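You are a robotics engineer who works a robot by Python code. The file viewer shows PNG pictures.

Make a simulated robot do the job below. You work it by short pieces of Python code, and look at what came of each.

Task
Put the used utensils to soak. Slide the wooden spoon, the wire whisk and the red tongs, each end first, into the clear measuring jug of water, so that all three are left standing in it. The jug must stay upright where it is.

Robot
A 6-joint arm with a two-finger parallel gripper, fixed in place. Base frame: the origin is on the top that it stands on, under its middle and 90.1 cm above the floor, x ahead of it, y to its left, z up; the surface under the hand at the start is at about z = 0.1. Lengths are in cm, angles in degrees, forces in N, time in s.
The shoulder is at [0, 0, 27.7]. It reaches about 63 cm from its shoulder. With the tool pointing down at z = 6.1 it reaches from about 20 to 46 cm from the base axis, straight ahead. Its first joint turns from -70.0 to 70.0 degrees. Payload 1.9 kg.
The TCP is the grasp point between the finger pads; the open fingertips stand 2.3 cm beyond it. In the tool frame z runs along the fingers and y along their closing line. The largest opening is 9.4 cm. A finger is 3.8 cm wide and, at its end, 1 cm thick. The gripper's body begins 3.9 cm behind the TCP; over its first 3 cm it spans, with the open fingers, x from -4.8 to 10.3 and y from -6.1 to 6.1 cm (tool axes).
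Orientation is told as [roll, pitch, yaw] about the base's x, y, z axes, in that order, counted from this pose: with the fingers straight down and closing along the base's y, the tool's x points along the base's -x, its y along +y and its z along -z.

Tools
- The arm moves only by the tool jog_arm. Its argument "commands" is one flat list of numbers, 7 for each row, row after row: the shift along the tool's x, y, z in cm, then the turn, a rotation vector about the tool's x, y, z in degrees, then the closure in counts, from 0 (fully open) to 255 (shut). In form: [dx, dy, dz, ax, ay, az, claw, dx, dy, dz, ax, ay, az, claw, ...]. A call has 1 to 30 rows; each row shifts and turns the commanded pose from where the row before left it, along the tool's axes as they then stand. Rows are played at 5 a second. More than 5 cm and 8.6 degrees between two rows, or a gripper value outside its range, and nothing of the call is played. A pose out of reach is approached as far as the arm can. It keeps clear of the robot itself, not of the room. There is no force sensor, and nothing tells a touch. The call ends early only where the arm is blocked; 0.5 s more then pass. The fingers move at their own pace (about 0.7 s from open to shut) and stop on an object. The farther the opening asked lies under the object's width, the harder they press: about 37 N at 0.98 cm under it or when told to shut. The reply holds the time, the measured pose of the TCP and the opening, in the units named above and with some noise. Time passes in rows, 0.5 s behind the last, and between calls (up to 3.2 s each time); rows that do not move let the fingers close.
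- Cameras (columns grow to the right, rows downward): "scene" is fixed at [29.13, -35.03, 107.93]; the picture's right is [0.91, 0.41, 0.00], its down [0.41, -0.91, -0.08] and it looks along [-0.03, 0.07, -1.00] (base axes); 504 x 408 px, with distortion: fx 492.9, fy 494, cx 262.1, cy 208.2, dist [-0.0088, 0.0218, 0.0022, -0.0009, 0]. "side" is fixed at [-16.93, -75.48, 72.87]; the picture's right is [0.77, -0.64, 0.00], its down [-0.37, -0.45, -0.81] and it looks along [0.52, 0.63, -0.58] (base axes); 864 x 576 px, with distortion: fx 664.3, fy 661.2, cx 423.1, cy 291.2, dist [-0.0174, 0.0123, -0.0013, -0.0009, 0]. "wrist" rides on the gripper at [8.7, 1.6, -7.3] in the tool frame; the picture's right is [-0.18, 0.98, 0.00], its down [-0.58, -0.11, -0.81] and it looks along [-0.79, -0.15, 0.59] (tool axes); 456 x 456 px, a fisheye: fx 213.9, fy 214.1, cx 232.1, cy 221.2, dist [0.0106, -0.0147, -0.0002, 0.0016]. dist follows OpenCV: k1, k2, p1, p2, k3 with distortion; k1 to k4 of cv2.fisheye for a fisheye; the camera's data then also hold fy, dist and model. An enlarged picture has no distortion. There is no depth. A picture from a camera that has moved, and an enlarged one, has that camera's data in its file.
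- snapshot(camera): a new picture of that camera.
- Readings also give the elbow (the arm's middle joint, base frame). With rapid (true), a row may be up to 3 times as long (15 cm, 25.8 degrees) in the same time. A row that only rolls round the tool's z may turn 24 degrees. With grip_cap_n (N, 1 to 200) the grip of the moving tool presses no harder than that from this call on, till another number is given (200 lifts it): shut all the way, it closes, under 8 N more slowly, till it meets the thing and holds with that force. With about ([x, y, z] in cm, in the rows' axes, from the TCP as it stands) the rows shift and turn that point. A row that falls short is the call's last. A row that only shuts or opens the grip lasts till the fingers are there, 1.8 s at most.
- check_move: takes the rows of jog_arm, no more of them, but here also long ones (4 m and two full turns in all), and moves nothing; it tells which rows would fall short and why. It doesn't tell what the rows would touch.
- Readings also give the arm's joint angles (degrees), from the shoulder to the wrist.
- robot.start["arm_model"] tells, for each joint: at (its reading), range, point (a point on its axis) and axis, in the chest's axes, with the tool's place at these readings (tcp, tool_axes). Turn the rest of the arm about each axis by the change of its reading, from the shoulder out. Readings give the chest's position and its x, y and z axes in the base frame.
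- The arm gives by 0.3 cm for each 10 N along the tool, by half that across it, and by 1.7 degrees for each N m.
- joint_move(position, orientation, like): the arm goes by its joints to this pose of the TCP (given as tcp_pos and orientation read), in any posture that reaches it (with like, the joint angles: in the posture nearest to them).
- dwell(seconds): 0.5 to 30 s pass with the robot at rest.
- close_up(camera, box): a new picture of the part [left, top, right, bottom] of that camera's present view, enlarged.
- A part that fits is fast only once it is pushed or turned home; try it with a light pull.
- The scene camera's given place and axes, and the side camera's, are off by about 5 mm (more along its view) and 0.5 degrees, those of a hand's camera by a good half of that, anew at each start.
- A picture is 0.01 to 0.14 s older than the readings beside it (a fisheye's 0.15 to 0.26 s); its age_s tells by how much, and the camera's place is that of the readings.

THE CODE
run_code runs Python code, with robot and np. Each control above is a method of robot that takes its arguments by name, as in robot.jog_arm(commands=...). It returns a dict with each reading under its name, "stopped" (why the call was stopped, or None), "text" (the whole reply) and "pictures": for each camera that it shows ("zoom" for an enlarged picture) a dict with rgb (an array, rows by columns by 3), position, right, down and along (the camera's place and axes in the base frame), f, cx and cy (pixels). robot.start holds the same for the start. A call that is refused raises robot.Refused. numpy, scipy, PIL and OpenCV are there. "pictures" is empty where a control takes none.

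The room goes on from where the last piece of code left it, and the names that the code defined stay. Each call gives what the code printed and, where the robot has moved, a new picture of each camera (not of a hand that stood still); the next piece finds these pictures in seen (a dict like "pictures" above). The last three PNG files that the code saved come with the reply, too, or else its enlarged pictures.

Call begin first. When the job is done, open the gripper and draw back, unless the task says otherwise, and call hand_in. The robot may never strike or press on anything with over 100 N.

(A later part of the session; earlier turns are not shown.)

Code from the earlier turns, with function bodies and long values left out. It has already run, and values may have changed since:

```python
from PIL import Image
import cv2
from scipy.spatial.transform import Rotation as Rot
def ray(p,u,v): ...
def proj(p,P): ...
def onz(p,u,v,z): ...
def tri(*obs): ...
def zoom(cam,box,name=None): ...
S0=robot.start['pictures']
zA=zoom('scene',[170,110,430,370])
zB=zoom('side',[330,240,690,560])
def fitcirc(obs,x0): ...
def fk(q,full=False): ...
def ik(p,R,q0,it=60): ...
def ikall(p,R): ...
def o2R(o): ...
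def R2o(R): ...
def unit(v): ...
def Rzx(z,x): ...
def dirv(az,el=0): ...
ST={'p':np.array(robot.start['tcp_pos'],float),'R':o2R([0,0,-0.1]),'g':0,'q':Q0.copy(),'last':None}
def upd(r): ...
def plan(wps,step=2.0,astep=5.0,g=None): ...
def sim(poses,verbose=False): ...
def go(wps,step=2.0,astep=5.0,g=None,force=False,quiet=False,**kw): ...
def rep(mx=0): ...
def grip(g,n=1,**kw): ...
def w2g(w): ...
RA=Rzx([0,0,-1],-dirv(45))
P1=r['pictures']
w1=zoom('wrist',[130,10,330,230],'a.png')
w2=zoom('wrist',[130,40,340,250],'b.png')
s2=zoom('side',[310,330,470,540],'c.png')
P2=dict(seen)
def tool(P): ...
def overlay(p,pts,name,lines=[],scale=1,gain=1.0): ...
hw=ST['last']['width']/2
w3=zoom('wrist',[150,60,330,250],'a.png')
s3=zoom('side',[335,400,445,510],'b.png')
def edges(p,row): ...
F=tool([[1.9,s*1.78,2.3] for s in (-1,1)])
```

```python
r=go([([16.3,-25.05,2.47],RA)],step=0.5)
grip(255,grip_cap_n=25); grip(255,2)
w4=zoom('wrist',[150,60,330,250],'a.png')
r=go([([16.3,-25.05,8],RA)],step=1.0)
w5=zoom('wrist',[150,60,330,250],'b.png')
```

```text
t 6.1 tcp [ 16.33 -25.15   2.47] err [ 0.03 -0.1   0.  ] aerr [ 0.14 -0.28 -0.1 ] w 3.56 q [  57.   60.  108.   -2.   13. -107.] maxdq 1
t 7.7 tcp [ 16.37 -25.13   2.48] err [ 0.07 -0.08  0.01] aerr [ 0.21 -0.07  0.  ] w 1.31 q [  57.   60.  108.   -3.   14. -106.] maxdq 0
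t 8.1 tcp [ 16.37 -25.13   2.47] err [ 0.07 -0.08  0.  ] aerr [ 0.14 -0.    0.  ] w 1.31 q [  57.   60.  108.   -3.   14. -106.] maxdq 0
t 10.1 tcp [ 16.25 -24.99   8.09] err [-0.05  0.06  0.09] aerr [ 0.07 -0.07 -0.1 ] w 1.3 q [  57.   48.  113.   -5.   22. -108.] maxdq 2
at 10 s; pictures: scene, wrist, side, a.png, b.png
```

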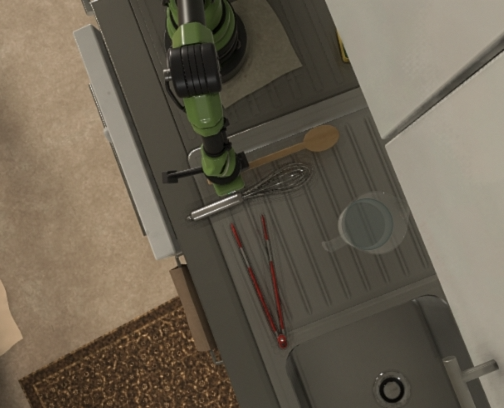

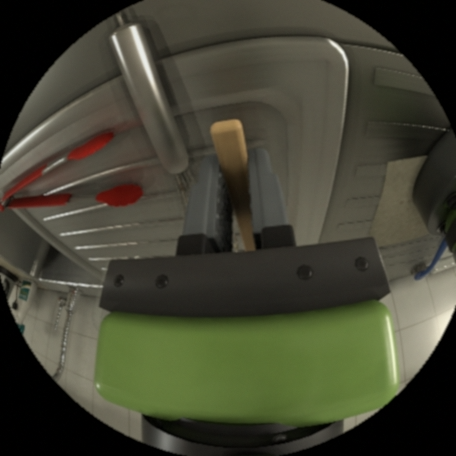

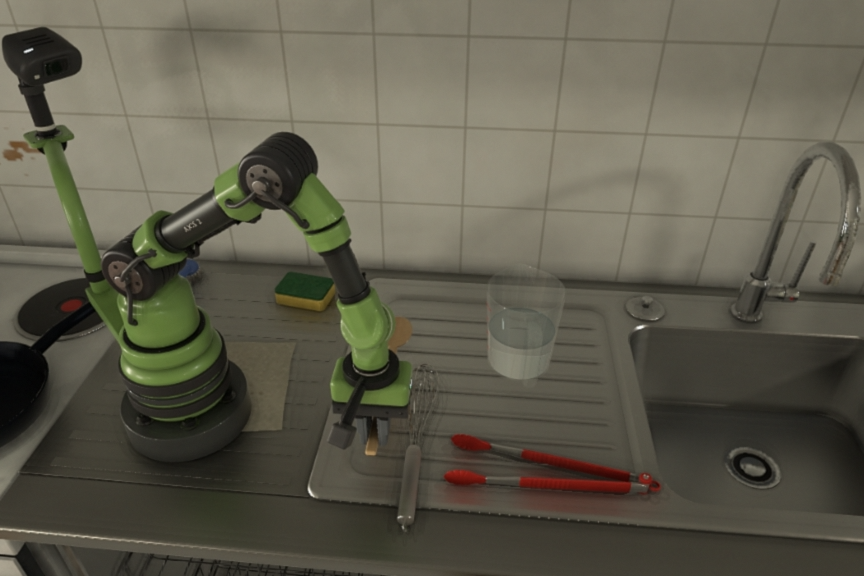

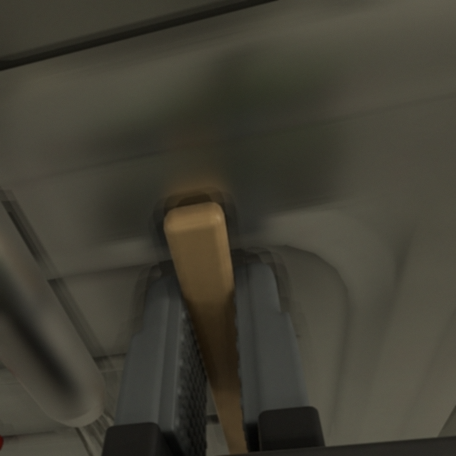

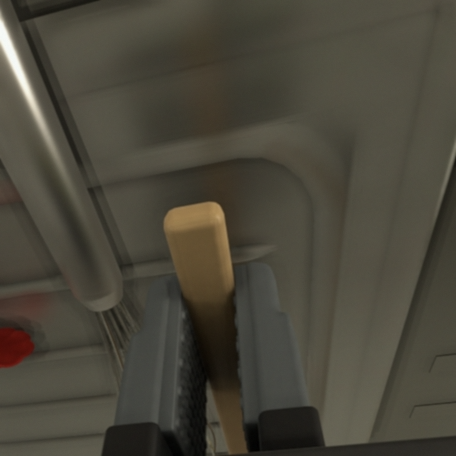

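```python
def Rins(az=-50,lean=0,roll=0):
    R=Rzx(dirv(az),[0,0,1])
    u=dirv(az); v=dirv(az+90)
    # lean: top toward +u ; roll: top toward +v
    return Rot.from_rotvec(v*np.radians(lean)-u*np.radians(roll)).as_matrix()@R
wps=[([21,-23,28],RA),([33,-27,41],Rins(-55,0)),([42,-25,42],Rins(-50,0))]
rows,poses=plan(wps,2.0,5.0)
q=ST['q'].copy()
for i,(p,R) in enumerate(poses):
    q,e=ik(p,R,q); print(i,p.round(1),q.round(0),round(e,2),'tip',(p+R@[-24.5,0,2]).round(1))
```

```text
0 [ 16.7 -24.9   9.8] [  56.   45.  112.   -7.   26. -108.] 0.0 tip [34.1 -7.5  7.8]
1 [ 17.2 -24.7  11.6] [  55.   41.  112.   -8.   31. -108.] 0.0 tip [34.5 -7.4  9.6]
2 [ 17.6 -24.5  13.5] [  54.   38.  112.   -9.   35. -108.] 0.0 tip [34.9 -7.2 11.5]
3 [ 18.  -24.3  15.3] [  53.   35.  111.  -10.   40. -109.] 0.0 tip [35.3 -7.  13.3]
4 [ 18.4 -24.1  17.1] [  53.   32.  109.  -12.   45. -109.] 0.0 tip [35.8 -6.8 15.1]
5 [ 18.9 -23.9  18.9] [  52.   30.  107.  -13.   50. -110.] 0.0 tip [36.2 -6.6 16.9]
6 [ 19.3 -23.7  20.7] [  51.   28.  105.  -15.   55. -111.] 0.0 tip [36.6 -6.4 18.7]
7 [ 19.7 -23.6  22.5] [  50.   26.  103.  -16.   61. -111.] 0.0 tip [37.  -6.2 20.5]
8 [ 20.1 -23.4  24.4] [  49.   24.  100.  -18.   66. -112.] 0.0 tip [37.5 -6.  22.4]
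9 [ 20.6 -23.2  26.2] [  48.   22.   96.  -20.   72. -113.] 0.0 tip [37.9 -5.9 24.2]
10 [ 21. -23.  28.] [  48.   21.   93.  -22.   78. -115.] 0.0 tip [38.3 -5.7 26. ]
11 [ 21.5 -23.2  28.6] [  45.   20.   93.  -25.   75. -113.] 0.0 tip [38.  -5.3 25.2]
12 [ 22.  -23.3  29.1] [  43.   19.   93.  -27.   73. -111.] 0.0 tip [37.6 -5.  24.3]
13 [ 22.6 -23.5  29.7] [  41.   18.   94.  -31.   71. -109.] 0.0 tip [37.3 -4.8 23.4]
14 [ 23.1 -23.7  30.3] [  39.   18.   94.  -34.   68. -107.] 0.0 tip [36.9 -4.9 22.5]
15 [ 23.6 -23.9  30.8] [  37.   17.   95.  -37.   66. -105.] 0.0 tip [36.4 -5.  21.7]
16 [ 24.1 -24.   31.4] [  36.   16.   96.  -41.   64. -103.] 0.0 tip [36.  -5.3 20.8]
17 [ 24.7 -24.2  32. ] [  34.   15.   96.  -45.   62. -100.] 0.0 tip [35.6 -5.8 19.9]
18 [ 25.2 -24.4  32.5] [ 32.  15.  97. -50.  59. -97.] 0.0 tip [35.2 -6.4 19.1]
19 [ 25.7 -24.6  33.1] [ 31.  14.  99. -54.  57. -95.] 0.0 tip [34.8 -7.2 18.3]
20 [ 26.2 -24.7  33.7] [ 29.  14. 100. -59.  55. -91.] 0.0 tip [34.4 -8.  17.6]
21 [ 26.7 -24.9  34.2] [ 28.  14. 101. -65.  53. -88.] 0.0 tip [34.1 -9.1 16.9]
22 [ 27.3 -25.1  34.8] [ 27.  13. 102. -71.  52. -85.] 0.0 tip [ 33.7 -10.2  16.3]
23 [ 27.8 -25.3  35.3] [ 26.  13. 103. -77.  50. -81.] 0.0 tip [ 33.5 -11.5  15.8]
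24 [ 28.3 -25.4  35.9] [ 26.  13. 105. -84.  49. -77.] 0.0 tip [ 33.2 -12.9  15.4]
25 [ 28.8 -25.6  36.5] [ 25.  13. 106. -91.  48. -73.] 0.0 tip [ 33.1 -14.4  15. ]
26 [ 29.3 -25.8  37. ] [ 25.  13. 107. -99.  47. -68.] 0.0 tip [ 33.  -15.9  14.8]
27 [ 29.9 -26.   37.6] [  25.   13.  108. -107.   47.  -64.] 0.0 tip [ 32.9 -17.6  14.7]
28 [ 30.4 -26.1  38.2] [  25.   14.  109. -115.   47.  -60.] 0.0 tip [ 32.9 -19.3  14.7]
29 [ 30.9 -26.3  38.7] [  26.   14.  110. -123.   47.  -55.] 0.0 tip [ 33.  -21.1  14.8]
30 [ 31.4 -26.5  39.3] [  27.   14.  111. -132.   48.  -51.] 0.0 tip [ 33.2 -23.   15. ]
31 [ 32.  -26.7  39.9] [  27.   15.  112. -140.   49.  -48.] 0.0 tip [ 33.4 -24.8  15.4]
32 [ 32.5 -26.8  40.4] [  28.   16.  112. -148.   51.  -45.] 0.0 tip [ 33.7 -26.7  15.9]
33 [ 33. -27.  41.] [  30.   16.  112. -157.   52.  -42.] 0.0 tip [ 34.1 -28.6  16.5]
34 [ 34.8 -26.6  41.2] [  28.   19.  108. -154.   51.  -44.] 0.0 tip [ 36.  -28.2  16.7]
35 [ 36.6 -26.2  41.4] [  26.   21.  104. -151.   50.  -47.] 0.0 tip [ 37.8 -27.8  16.9]
36 [ 38.4 -25.8  41.6] [  24.   23.   99. -148.   48.  -49.] 0.0 tip [ 39.6 -27.4  17.1]
37 [ 40.2 -25.4  41.8] [  23.   26.   94. -145.   47.  -52.] 0.0 tip [ 41.5 -27.   17.3]
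38 [ 42. -25.  42.] [  21.   29.   89. -142.   45.  -55.] 0.0 tip [ 43.3 -26.5  17.5]
at 10 s; pictures: none, as the robot has not moved
```

```python
r=go([([21,-23,29],RA),([34,-21,41],Rins(-52,0))],step=1.8,astep=4)
s4=zoom('side',[400,60,640,400],'a.png')
```

```text
t 19.7 tcp [ 34.06 -20.89  41.13] err [0.06 0.11 0.13] aerr [-0.38  0.13  0.1 ] w 1.3 q [  18.   12.  118. -150.   59.  -49.] maxdq 6
at 20 s; pictures: scene, wrist, side, a.png
```

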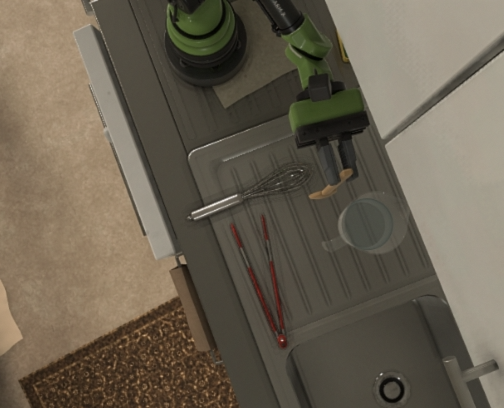

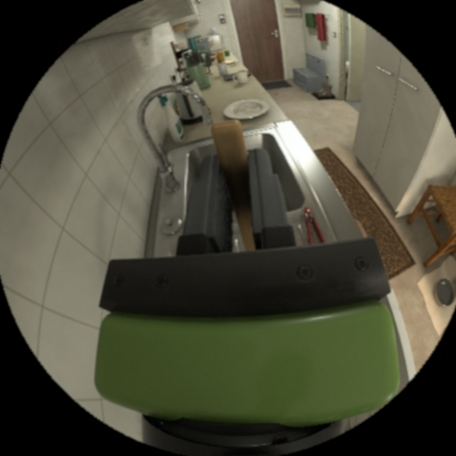

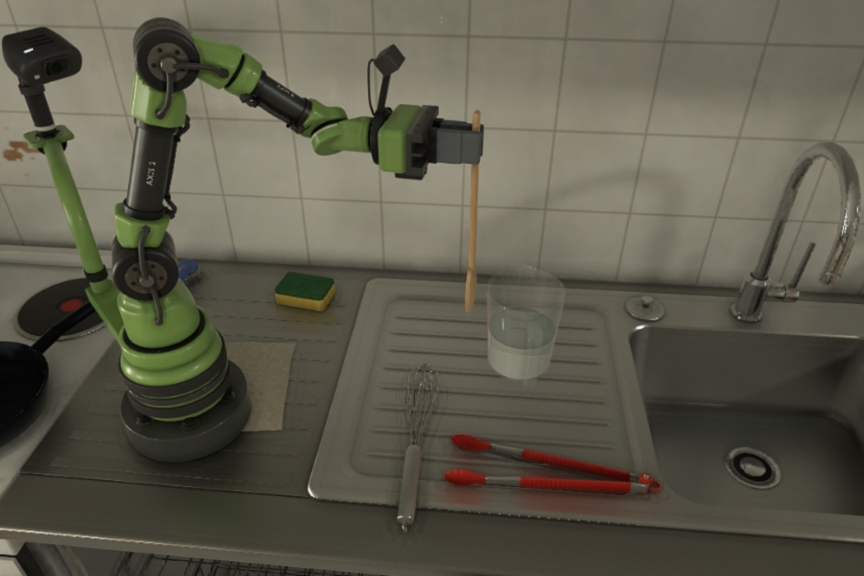

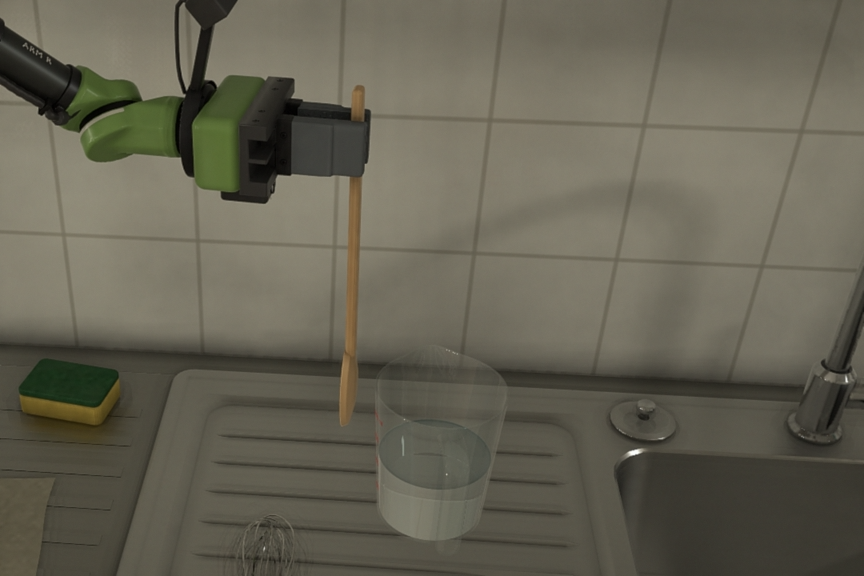

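```python
W=seen['wrist']; nW=np.array([0.723,0.691,0])
for u,v in [(76,42),(120,33),(160,26)]:
    o,d=ray(W,u,v); t=(41.5-o@nW)/(d@nW); print('wall/cabinet',o+t*d)
c4=zoom('scene',[285,130,385,230],'a.png')
s5=zoom('side',[420,95,520,185],'b.png')
s6=zoom('side',[430,240,580,390],'c.png')
```

```text
wall/cabinet [ 90.14 -34.25  59.97]
wall/cabinet [112.81 -57.98  59.22]
wall/cabinet [ 168.21 -115.94   60.3 ]
at 20 s; pictures: a.png, b.png, c.png
```

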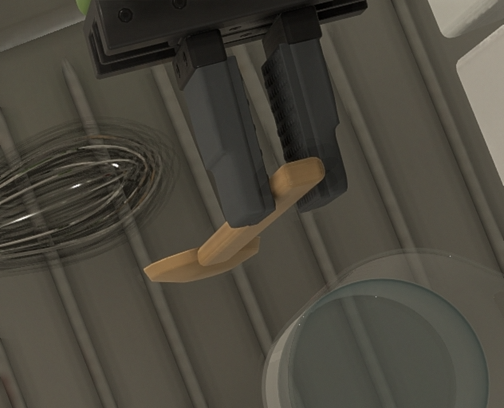

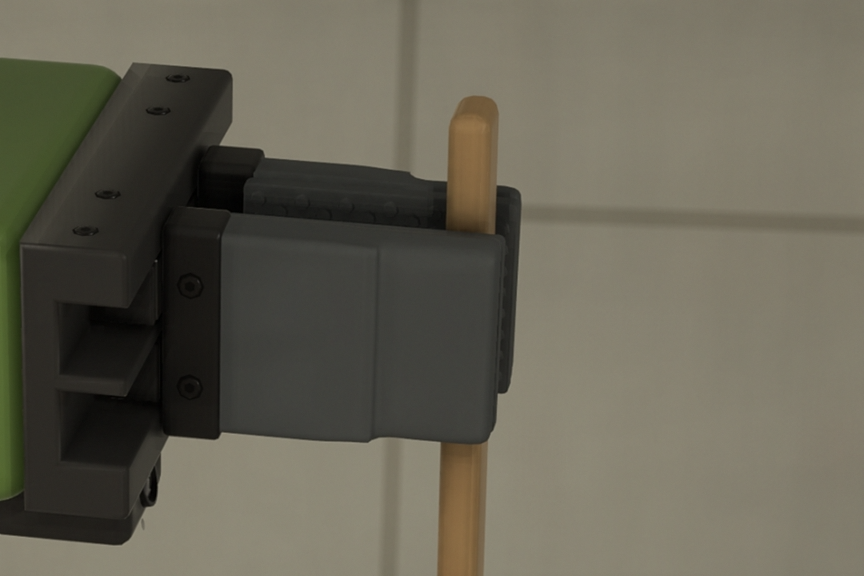

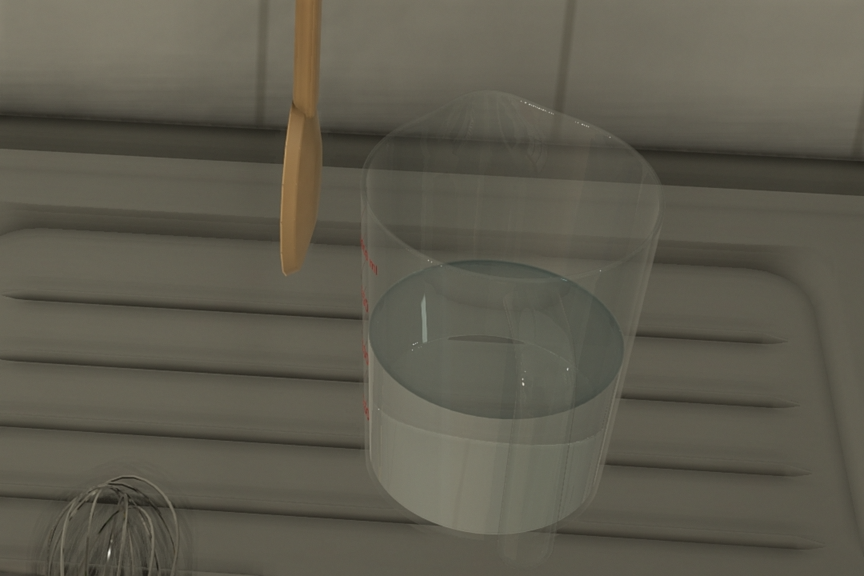

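```python
def totool(X): return (np.array(X)-ST['mp'])@ST['mR']
X,e=tri((c4,300,168),(s5,473,108)); print('top',X,e,totool(X))
X,e=tri((c4,232,224),(s5,499,240)); print('near finger corner',X,e,totool(X),'expect [1.9,1.65,2.3]')
X,e=tri((c4,203,262),(s6,302,188)); print('bowl',X,e,totool(X))
X,e=tri((c4,125,15),(s5,86,231)); print('screw',X,e,totool(X))
X,e=tri((c4,180,1),(s5,107,194)); print('screw2',X,e,totool(X))
print('bowl width',np.linalg.norm(onz(c4,144,271,19)-onz(c4,259,242,19)))
W4=dict(seen)['wrist']
for u,v in [(362,263),(305,272),(163,281),(119,281)]:
    o,d=ray(W4,u,v); ot=totool(o); dt=d@ST['mR']
    print([ (ot+dt*(x-ot[0])/dt[0]).round(2) for x in (2.8,3.0,3.2)])
```

```text
top [ 35.22 -21.74  44.81] [0.06, 0.06] [ 3.68 -0.37  1.4 ]
near finger corner [ 34.02 -23.93  43.28] [0.02, 0.02] [2.13 1.92 2.38] expect [1.9,1.65,2.3]
bowl [ 35.43 -22.05  19.51] [0.14, 0.14] [-21.62  -0.49   1.67]
screw [ 28.17 -19.19  43.49] [0.08, 0.08] [ 2.36  3.6  -4.96]
screw2 [ 29.62 -18.02  43.45] [0.08, 0.08] [ 2.33  1.74 -4.99]
bowl width 5.2872530313865544
[array([ 2.8 ,  4.39, -5.07]), array([ 3.  ,  4.29, -5.15]), array([ 3.2 ,  4.19, -5.23])]
[array([ 2.8 ,  2.54, -5.08]), array([ 3.  ,  2.51, -5.16]), array([ 3.2 ,  2.47, -5.24])]
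[array([ 2.8 , -1.89, -5.06]), array([ 3.  , -1.77, -5.14]), array([ 3.2 , -1.66, -5.21])]
[array([ 2.8 , -3.76, -5.07]), array([ 3.  , -3.58, -5.15]), array([ 3.2 , -3.4 , -5.23])]
at 20 s; pictures: none, as the robot has not moved
```

```python
JC=np.array([47.13,-22.03,0]); AZ=-52; U=dirv(AZ); V=dirv(AZ+90)
def at(off,u,v,z,lean=0,roll=0,az=None):
    R=Rins(AZ if az is None else az,lean,roll); return (JC+u*U+v*V+[0,0,z]-R@np.array(off,float),R)
def juv(X): X=np.array(X)-JC; return np.array([X@U,X@V,X[2]])
def circ(r,z): 
    a=np.linspace(0,2*np.pi,60); return np.stack([JC[0]+r*np.cos(a),JC[1]+r*np.sin(a),z+0*a],1)
SP=[-25.1,-0.5,1.7]
r=go([at(SP,-8,-3,17),at(SP,0.8,0,17)],step=1.2)
r=go([at(SP,0.8,0,15)],step=0.8)
c5=zoom('scene',[320,170,440,270],'a.png')
s7=zoom('side',[430,215,610,395],'b.png')
```

```text
t 23.0 tcp [ 46.19 -21.54  42.2 ] err [0.01 0.09 0.1 ] aerr [-0.47  0.16  0.1 ] w 1.3 q [  13.   36.   75. -128.   51.  -72.] maxdq 5
t 24.0 tcp [ 46.29 -21.48  40.19] err [0.11 0.15 0.09] aerr [-0.39  0.08  0.3 ] w 1.3 q [  13.   37.   78. -133.   53.  -67.] maxdq 2
at 24 s; pictures: scene, wrist, side, a.png, b.png
```

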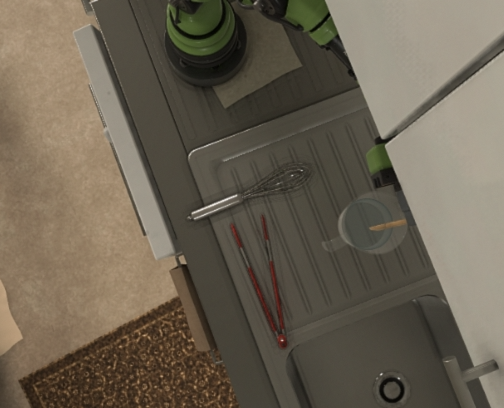

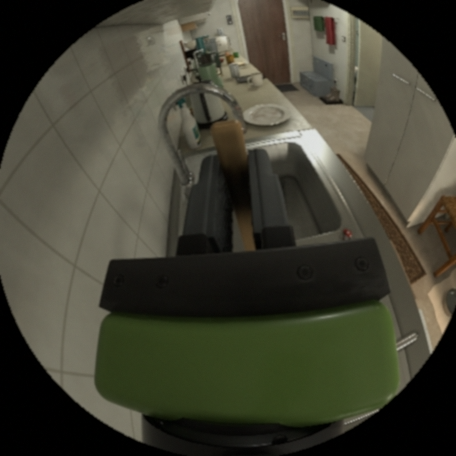

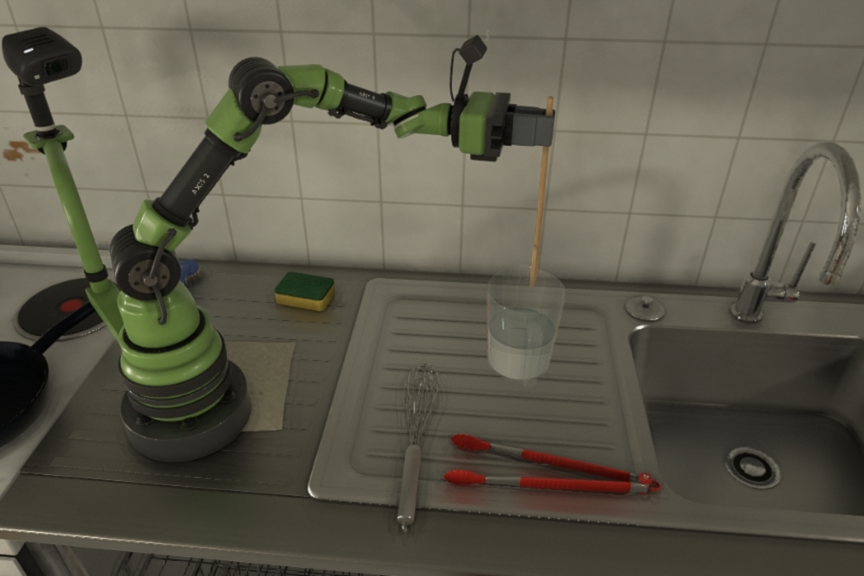

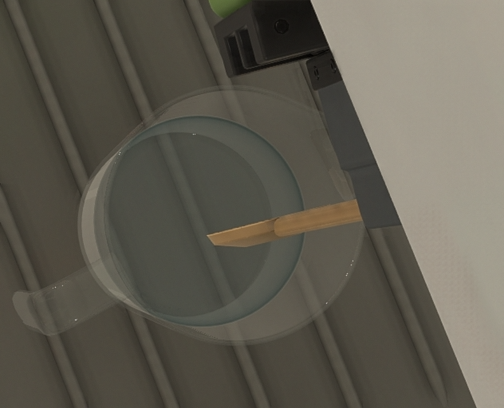

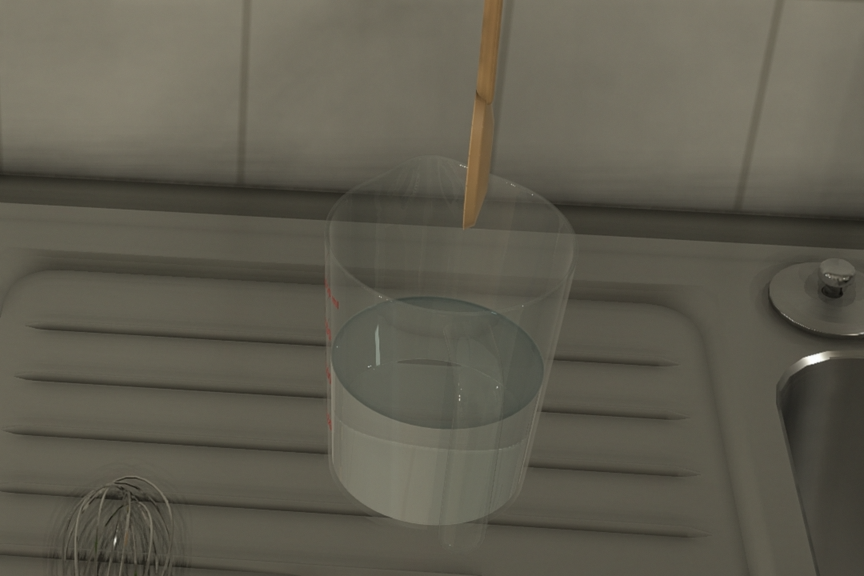

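```python
X,e=tri((c5,274,227),(s7,484,96)); print('neck',juv(X),e,totool(X))
# bowl outline as ellipse in tool frame
def bowl(cx=-21.6,a=3.5,b=2.65,y=-0.5,z=1.5):
    t=np.linspace(0,2*np.pi,40); return tool(np.stack([cx+a*np.cos(t),y+b*np.sin(t),z+0*t],1))
overlay(s7,[],'a.png',lines=[bowl(),circ(5.93,14.16),circ(5.04,0.15)],gain=1.3)
r=go([at(SP,1.2,0,9,3),at(SP,1.8,0,2.5,8)],step=0.8,astep=1.5)
c6=zoom('scene',[320,170,440,270]);s8=zoom('side',[430,215,610,395])
overlay(s8,[],'b.png',lines=[bowl(),circ(5.93,14.16),circ(5.04,0.15)],gain=1.3)
overlay(c6,[],'c.png',lines=[bowl(),circ(5.93,14.16),circ(5.04,0.15)],gain=1.3,scale=2)
```

```text
neck [ 0.85 -0.51 22.47] [0.08, 0.08] [-17.73   0.11   1.72]
t 27.9 tcp [ 48.86 -25.04  27.63] err [-0.1   0.14  0.04] aerr [-0.07  0.09  0.01] w 1.3 q [  17.   56.   70. -136.   49.  -56.] maxdq 1
at 28 s; pictures: scene, wrist, side, a.png, b.png, c.png
```

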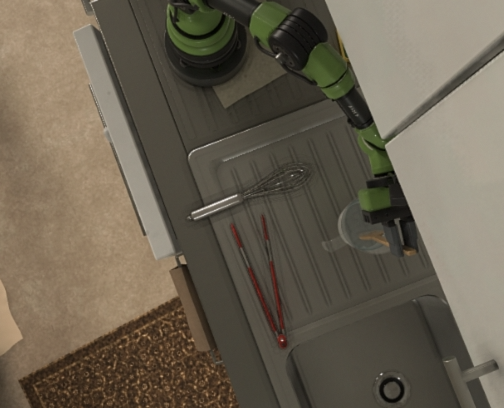

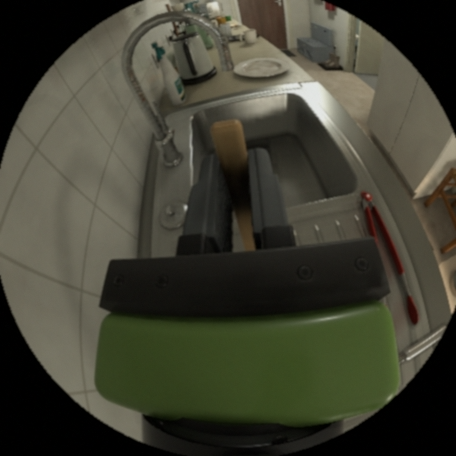

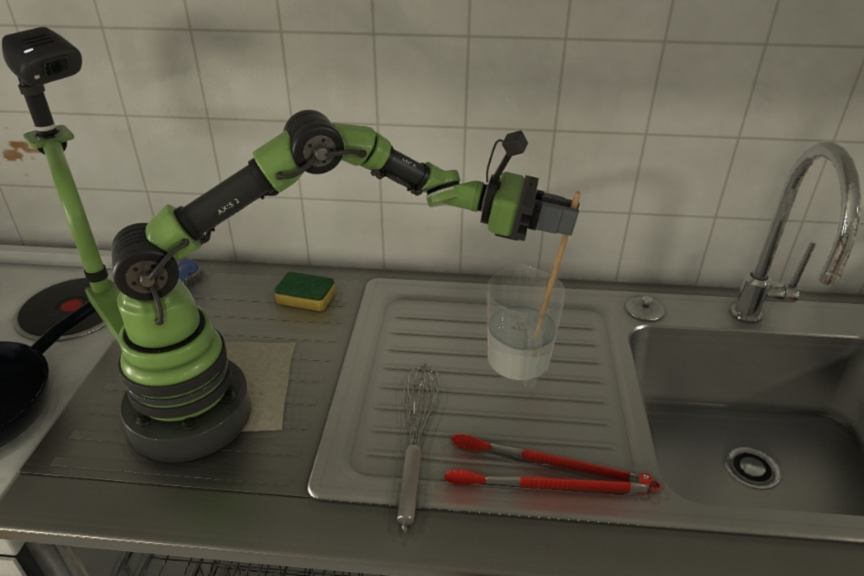

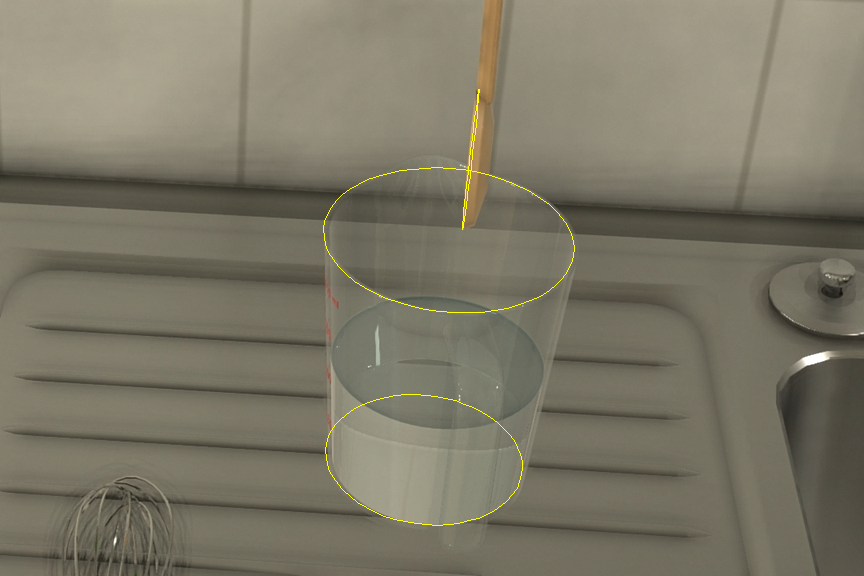

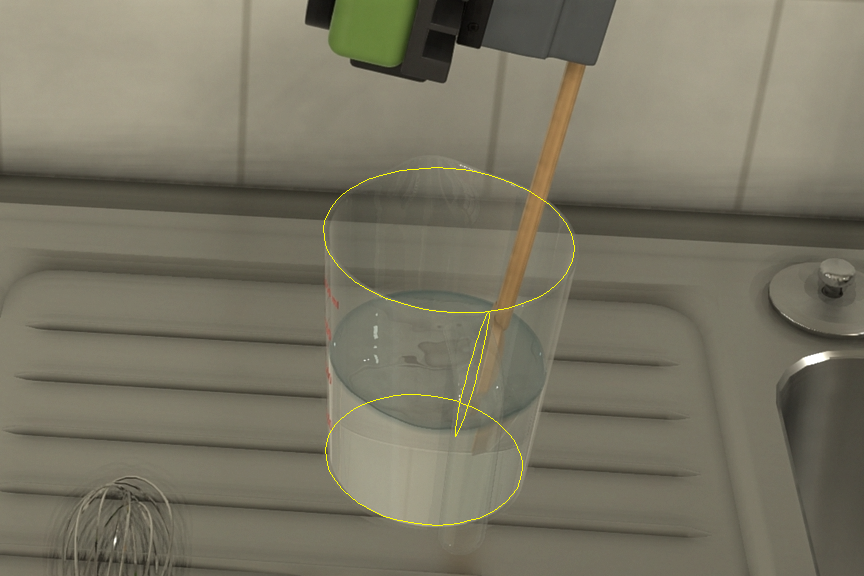

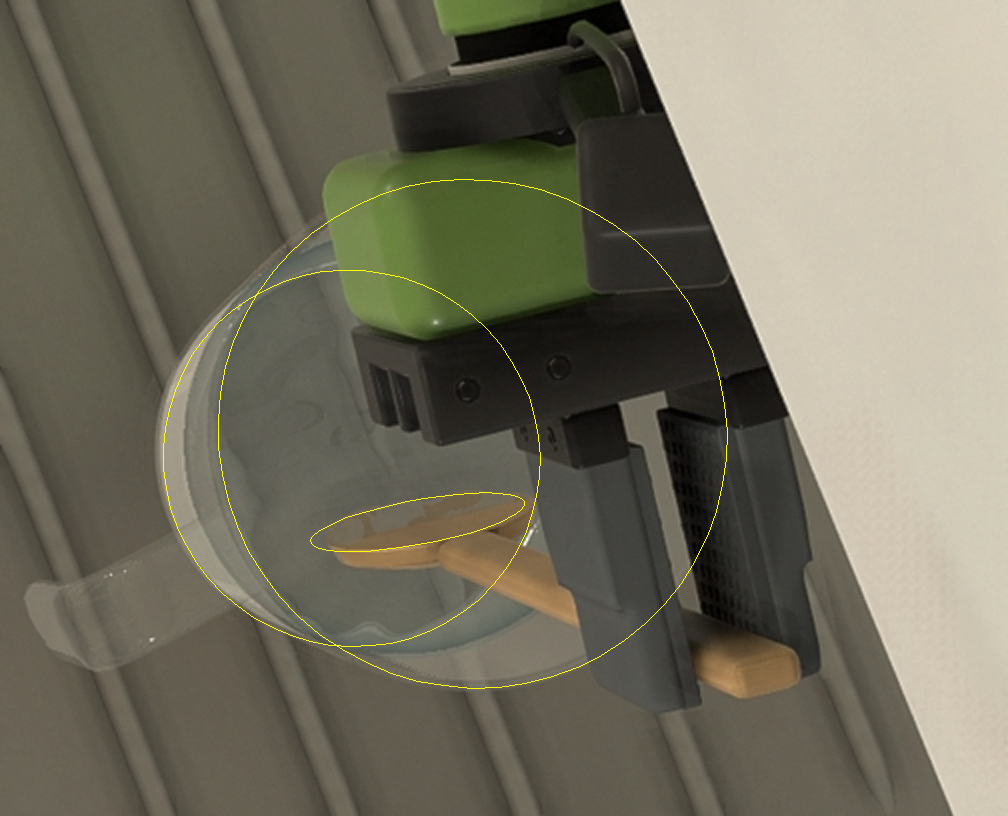

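```python
X,e=tri((c6,229,269),(s8,501,320)); print('neck',juv(X),e,totool(X))
SP=[-25.1,-0.2,1.75]
r=go([at(SP,2.1,0,0.8,12)],step=0.4,astep=1.0)
c7=zoom('scene',[320,170,440,270]);s9=zoom('side',[430,190,620,395])
overlay(s9,[],'b.png',lines=[circ(5.93,14.16),circ(5.04,0.15)],gain=1.3)
overlay(c7,[],'c.png',lines=[circ(5.93,14.16),circ(5.04,0.15)],gain=1.3,scale=2)
```

```text
neck [2.74 0.11 9.51] [0.26, 0.26] [-18.04  -0.63   1.83]
t 29.8 tcp [ 50.35 -26.42  25.81] err [-0.07  0.15  0.09] aerr [-0.12 -0.17 -0.01] w 1.31 q [  19.   62.   59. -126.   42.  -64.] maxdq 2
at 30 s; pictures: scene, wrist, side, b.png, c.png
```

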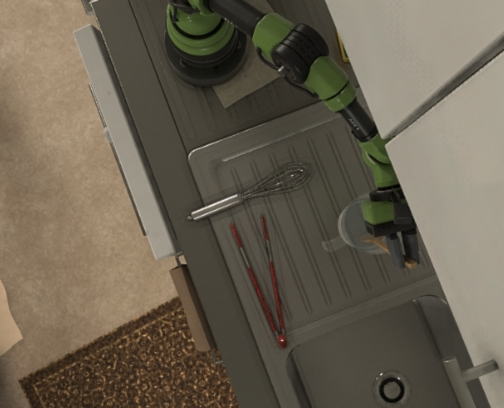

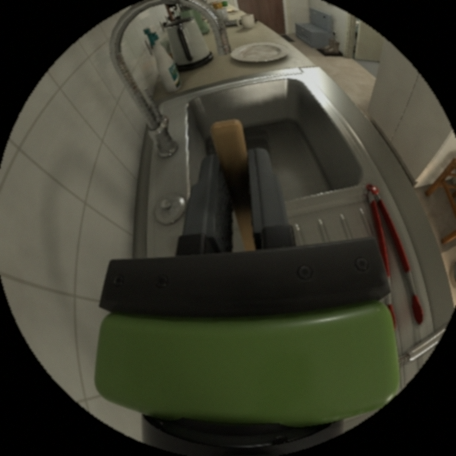

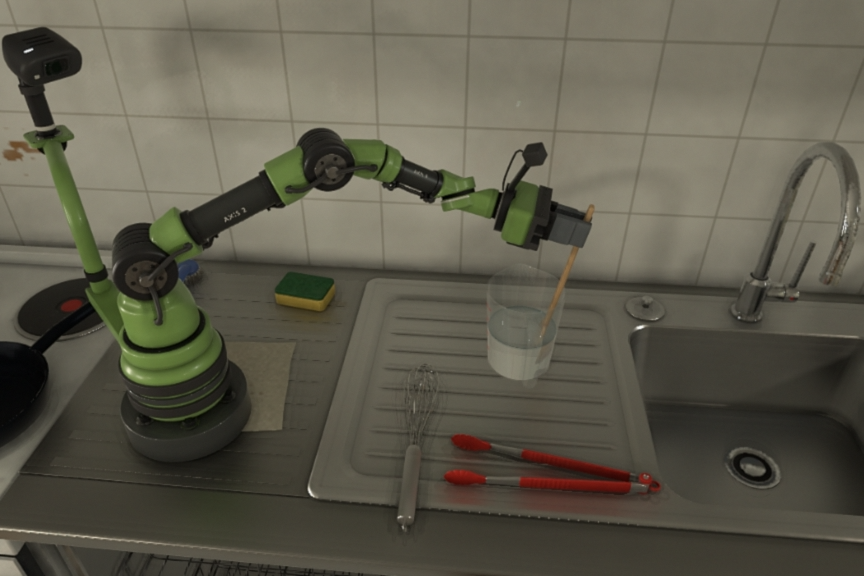

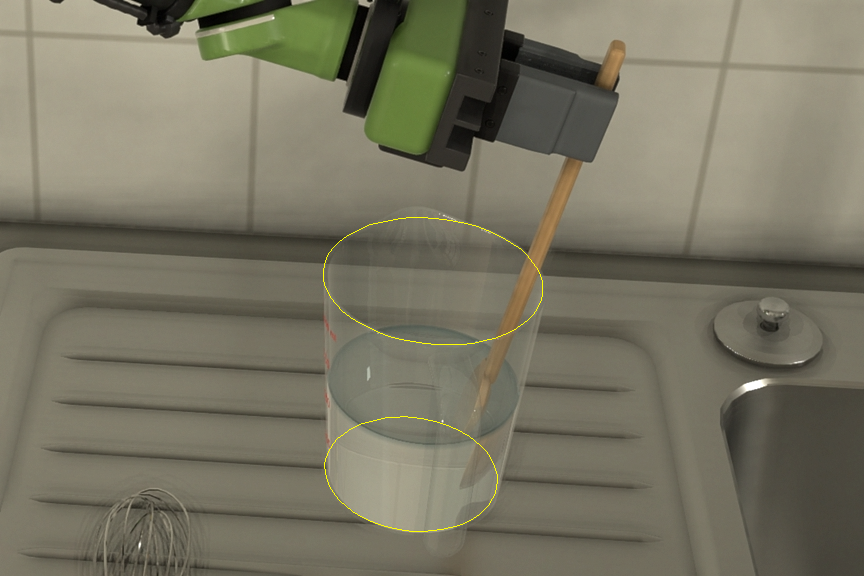

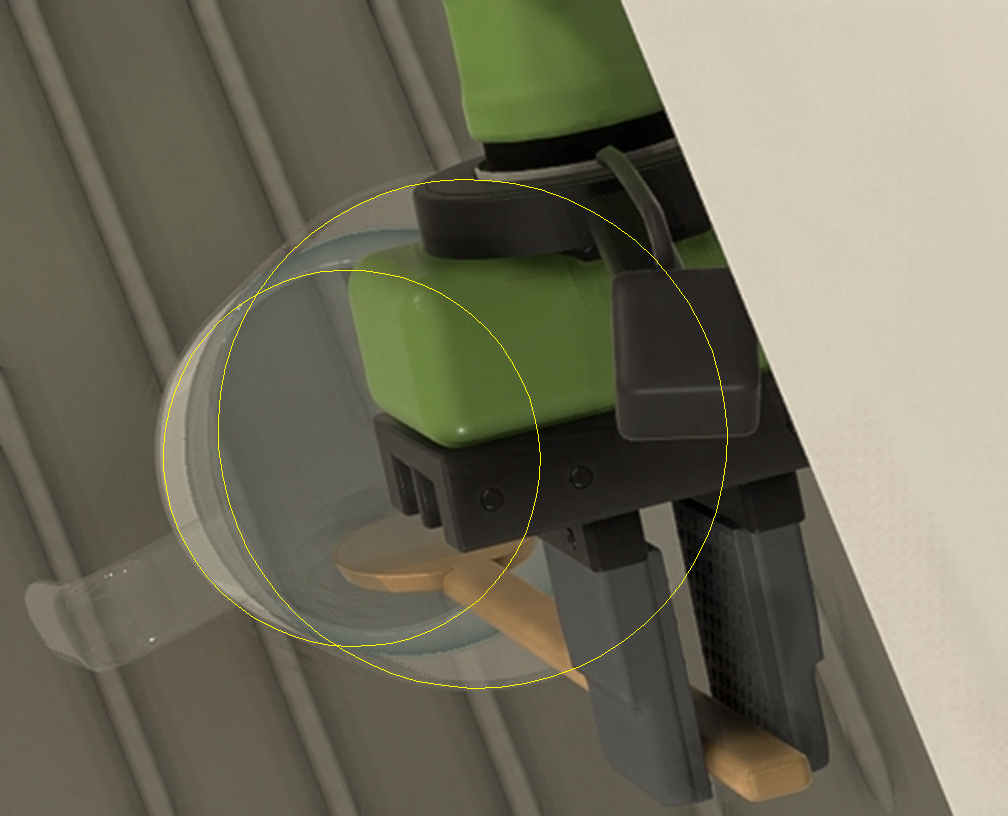

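```python
r=go([at(SP,2.1,0,0.5,13.3)],step=0.2,astep=0.5)
w6=zoom('wrist',[150,60,330,250])
grip(w2g(1.75),3)
r=robot.dwell(seconds=1.0)
s9=zoom('side',[430,170,640,395])
overlay(s9,[],'b.png',lines=[circ(5.93,14.16),circ(5.04,0.15)],gain=1.3)
```

```text
t 31.1 tcp [ 50.79 -26.95  25.36] err [0.02 0.07 0.03] aerr [0.16 0.12 0.  ] w 1.31 q [  19.   64.   55. -120.   39.  -68.] maxdq 2
t 32.0 tcp [ 50.7  -26.98  25.35] err [-0.07  0.04  0.02] aerr [-0.04  0.05  0.11] w 1.7 q [  19.   64.   55. -120.   40.  -68.] maxdq 0
at 33 s; pictures: scene, wrist, side, b.png
```

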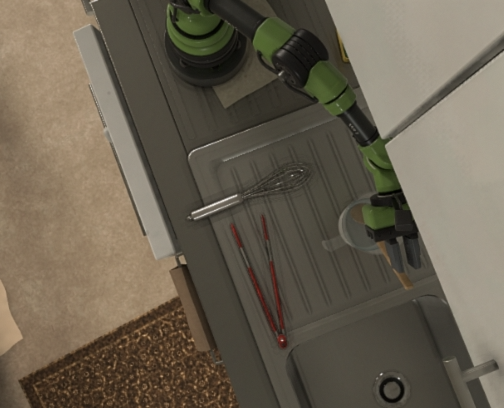

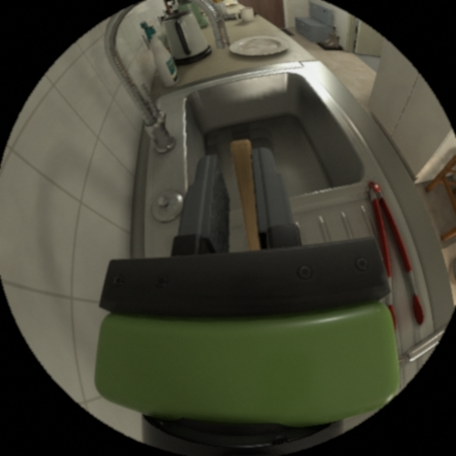

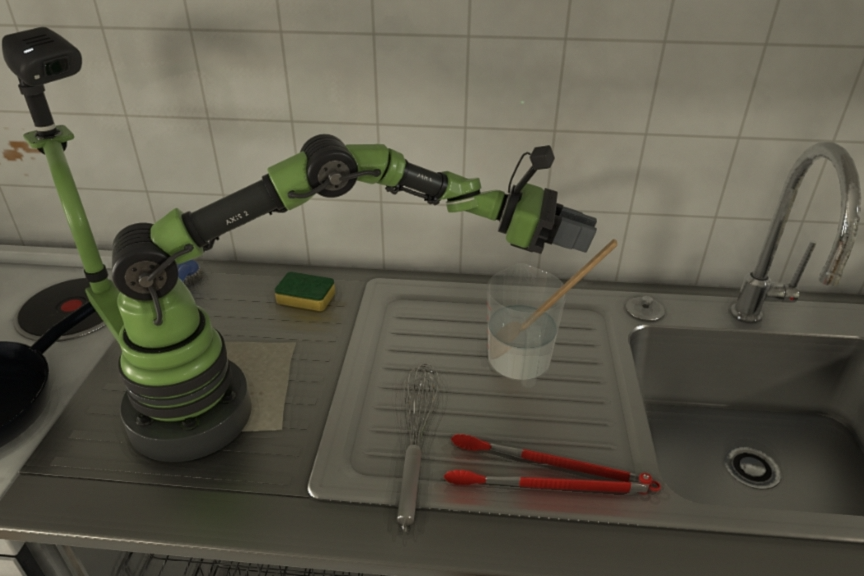

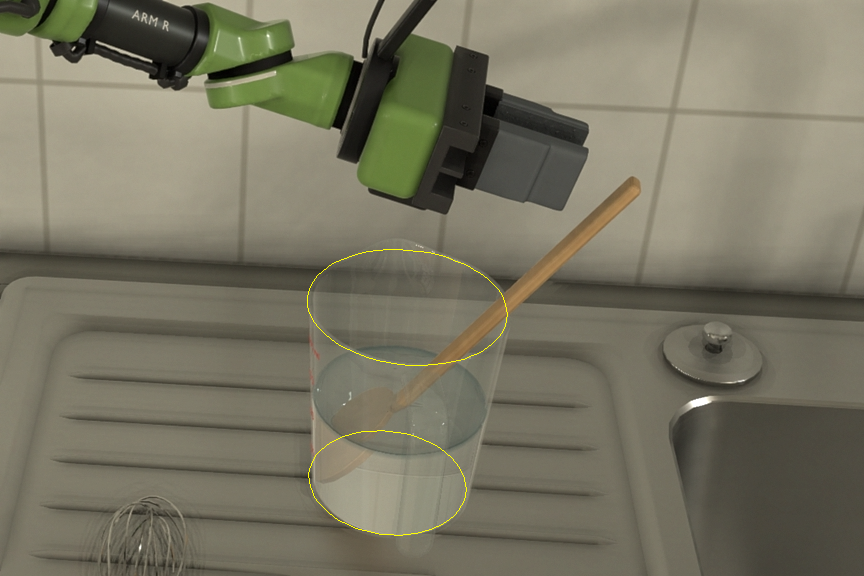

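```python
p0=ST['p'].copy()
r=go([(p0-5*U+[0,0,4],Rins(AZ,8)),([34,-21,38],Rins(AZ,0))],step=1.5,astep=3)
c8=zoom('scene',[315,180,455,300]);s10=zoom('side',[460,225,640,395])
overlay(s10,[],'b.png',gain=1.4)
overlay(c8,[],'c.png',gain=1.4,scale=2)
```

```text
t 36.7 tcp [ 34.03 -20.95  38.  ] err [0.03 0.05 0.  ] aerr [ 0.  -0.  -0.1] w 1.7 q [  18.   17.  122. -156.   67.  -44.] maxdq 6
at 37 s; pictures: scene, wrist, side, b.png, c.png
```

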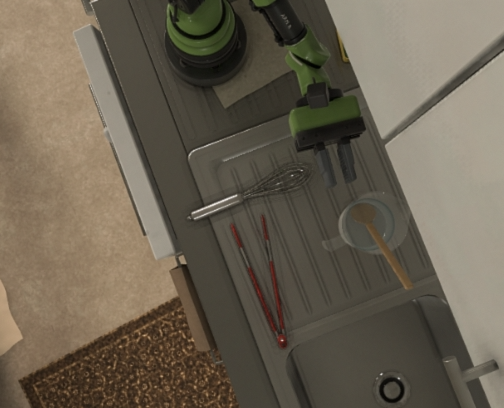

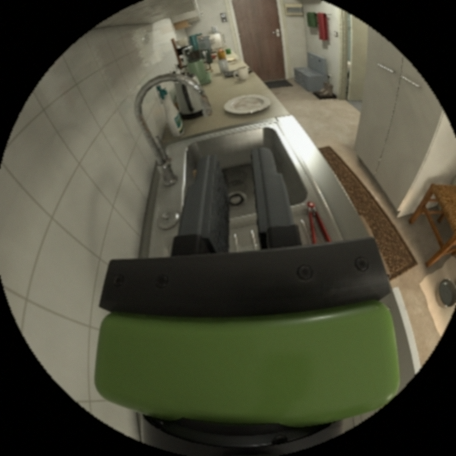

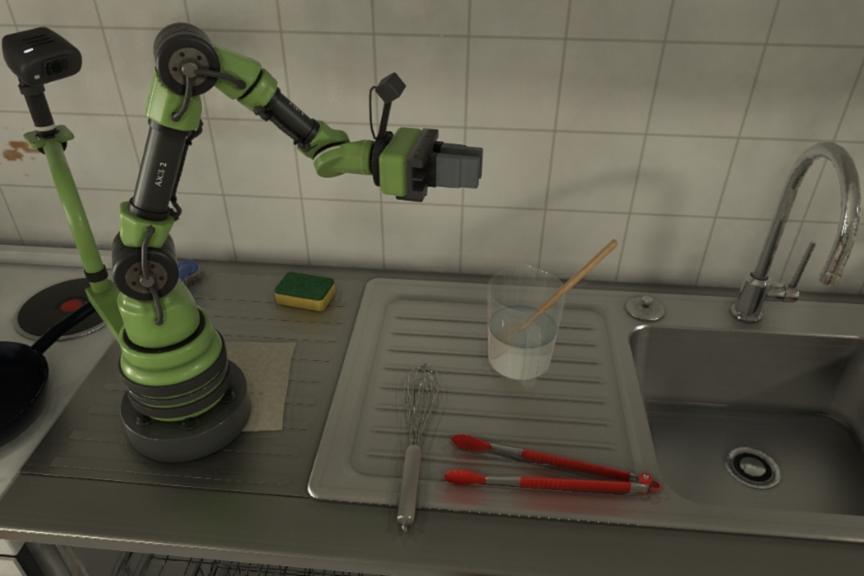

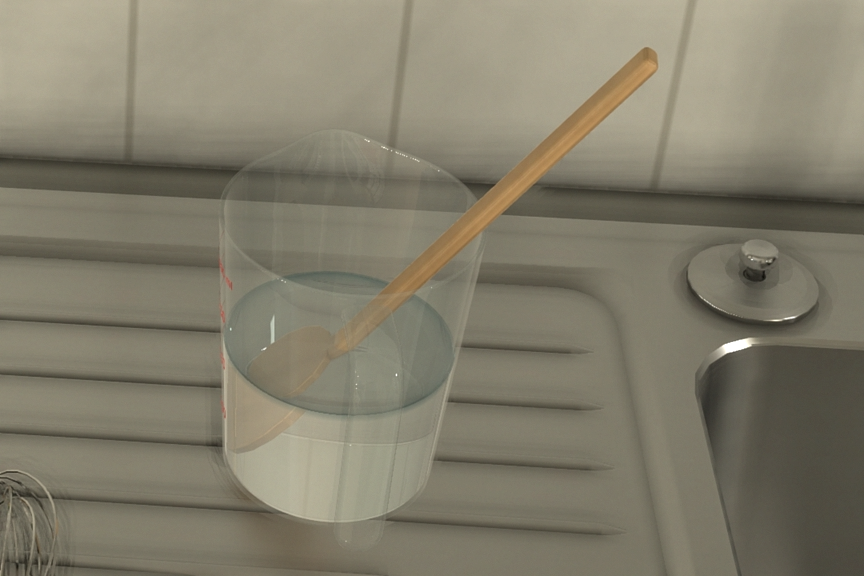

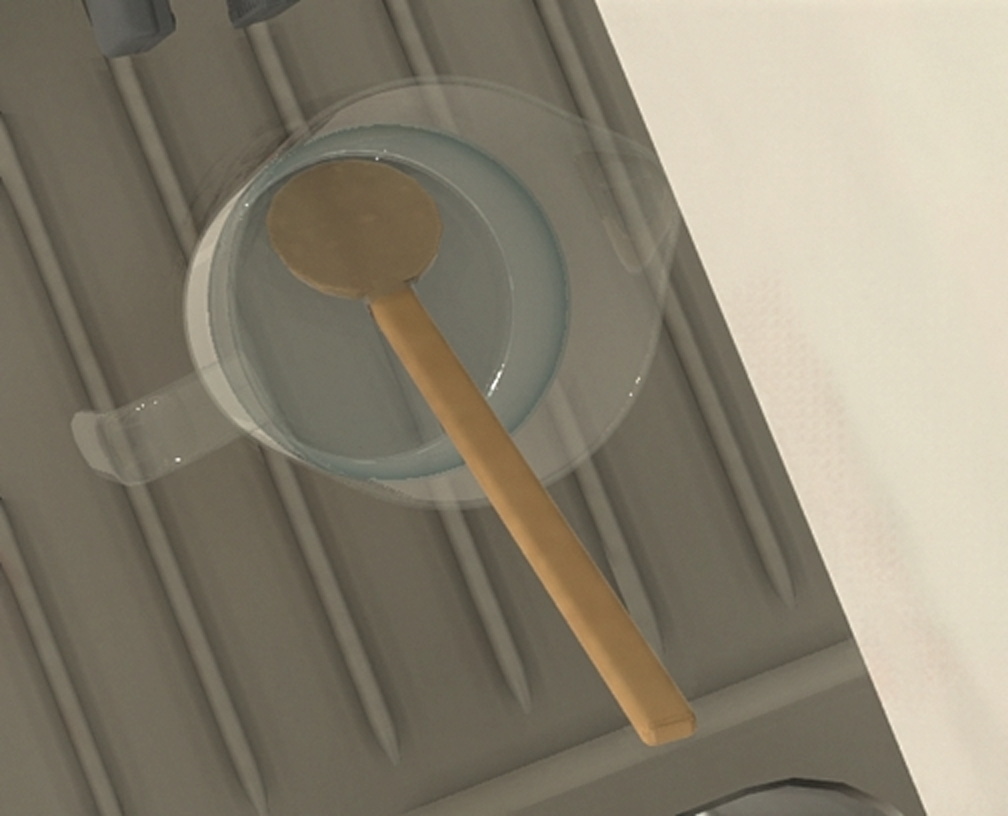

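```python
A,e=tri((c8,334.5,364.5),(s10,650,57)); print('top',juv(A),e)
B,e=tri((c8,196,148),(s10,335,348)); print('neck',juv(B),e)
d=unit(A-B); print('lean',np.degrees(np.arccos(d[2])),'az',np.degrees(np.arctan2(d[1],d[0])),'len',np.linalg.norm(A-B),'tip',juv(A-d*28.8))
wc=zoom('scene',[180,145,325,235],'a.png'); ws=zoom('side',[360,355,480,540],'b.png')
r=go([([24,-27,28],RA),([19,-29,14],RA)],step=2.2,astep=5,g=w2g(4.2))
ww=zoom('wrist',[130,40,340,250],'c.png')
```

```text
top [11.71  0.33 23.94] [0.03, 0.03]
neck [-0.05  0.34  6.27] [0.13, 0.13]
lean 33.65409727191872 az -52.07802809621045 len 21.227816656453392 tip [-4.25  0.35 -0.03]
t 43.9 tcp [ 18.96 -29.02  14.11] err [-0.04 -0.02  0.11] aerr [-0.07 -0.07  0.2 ] w 4.21 q [  57.   44.   96.  -12.   47. -114.] maxdq 8
at 44 s; pictures: scene, wrist, side, a.png, b.png, c.png
```

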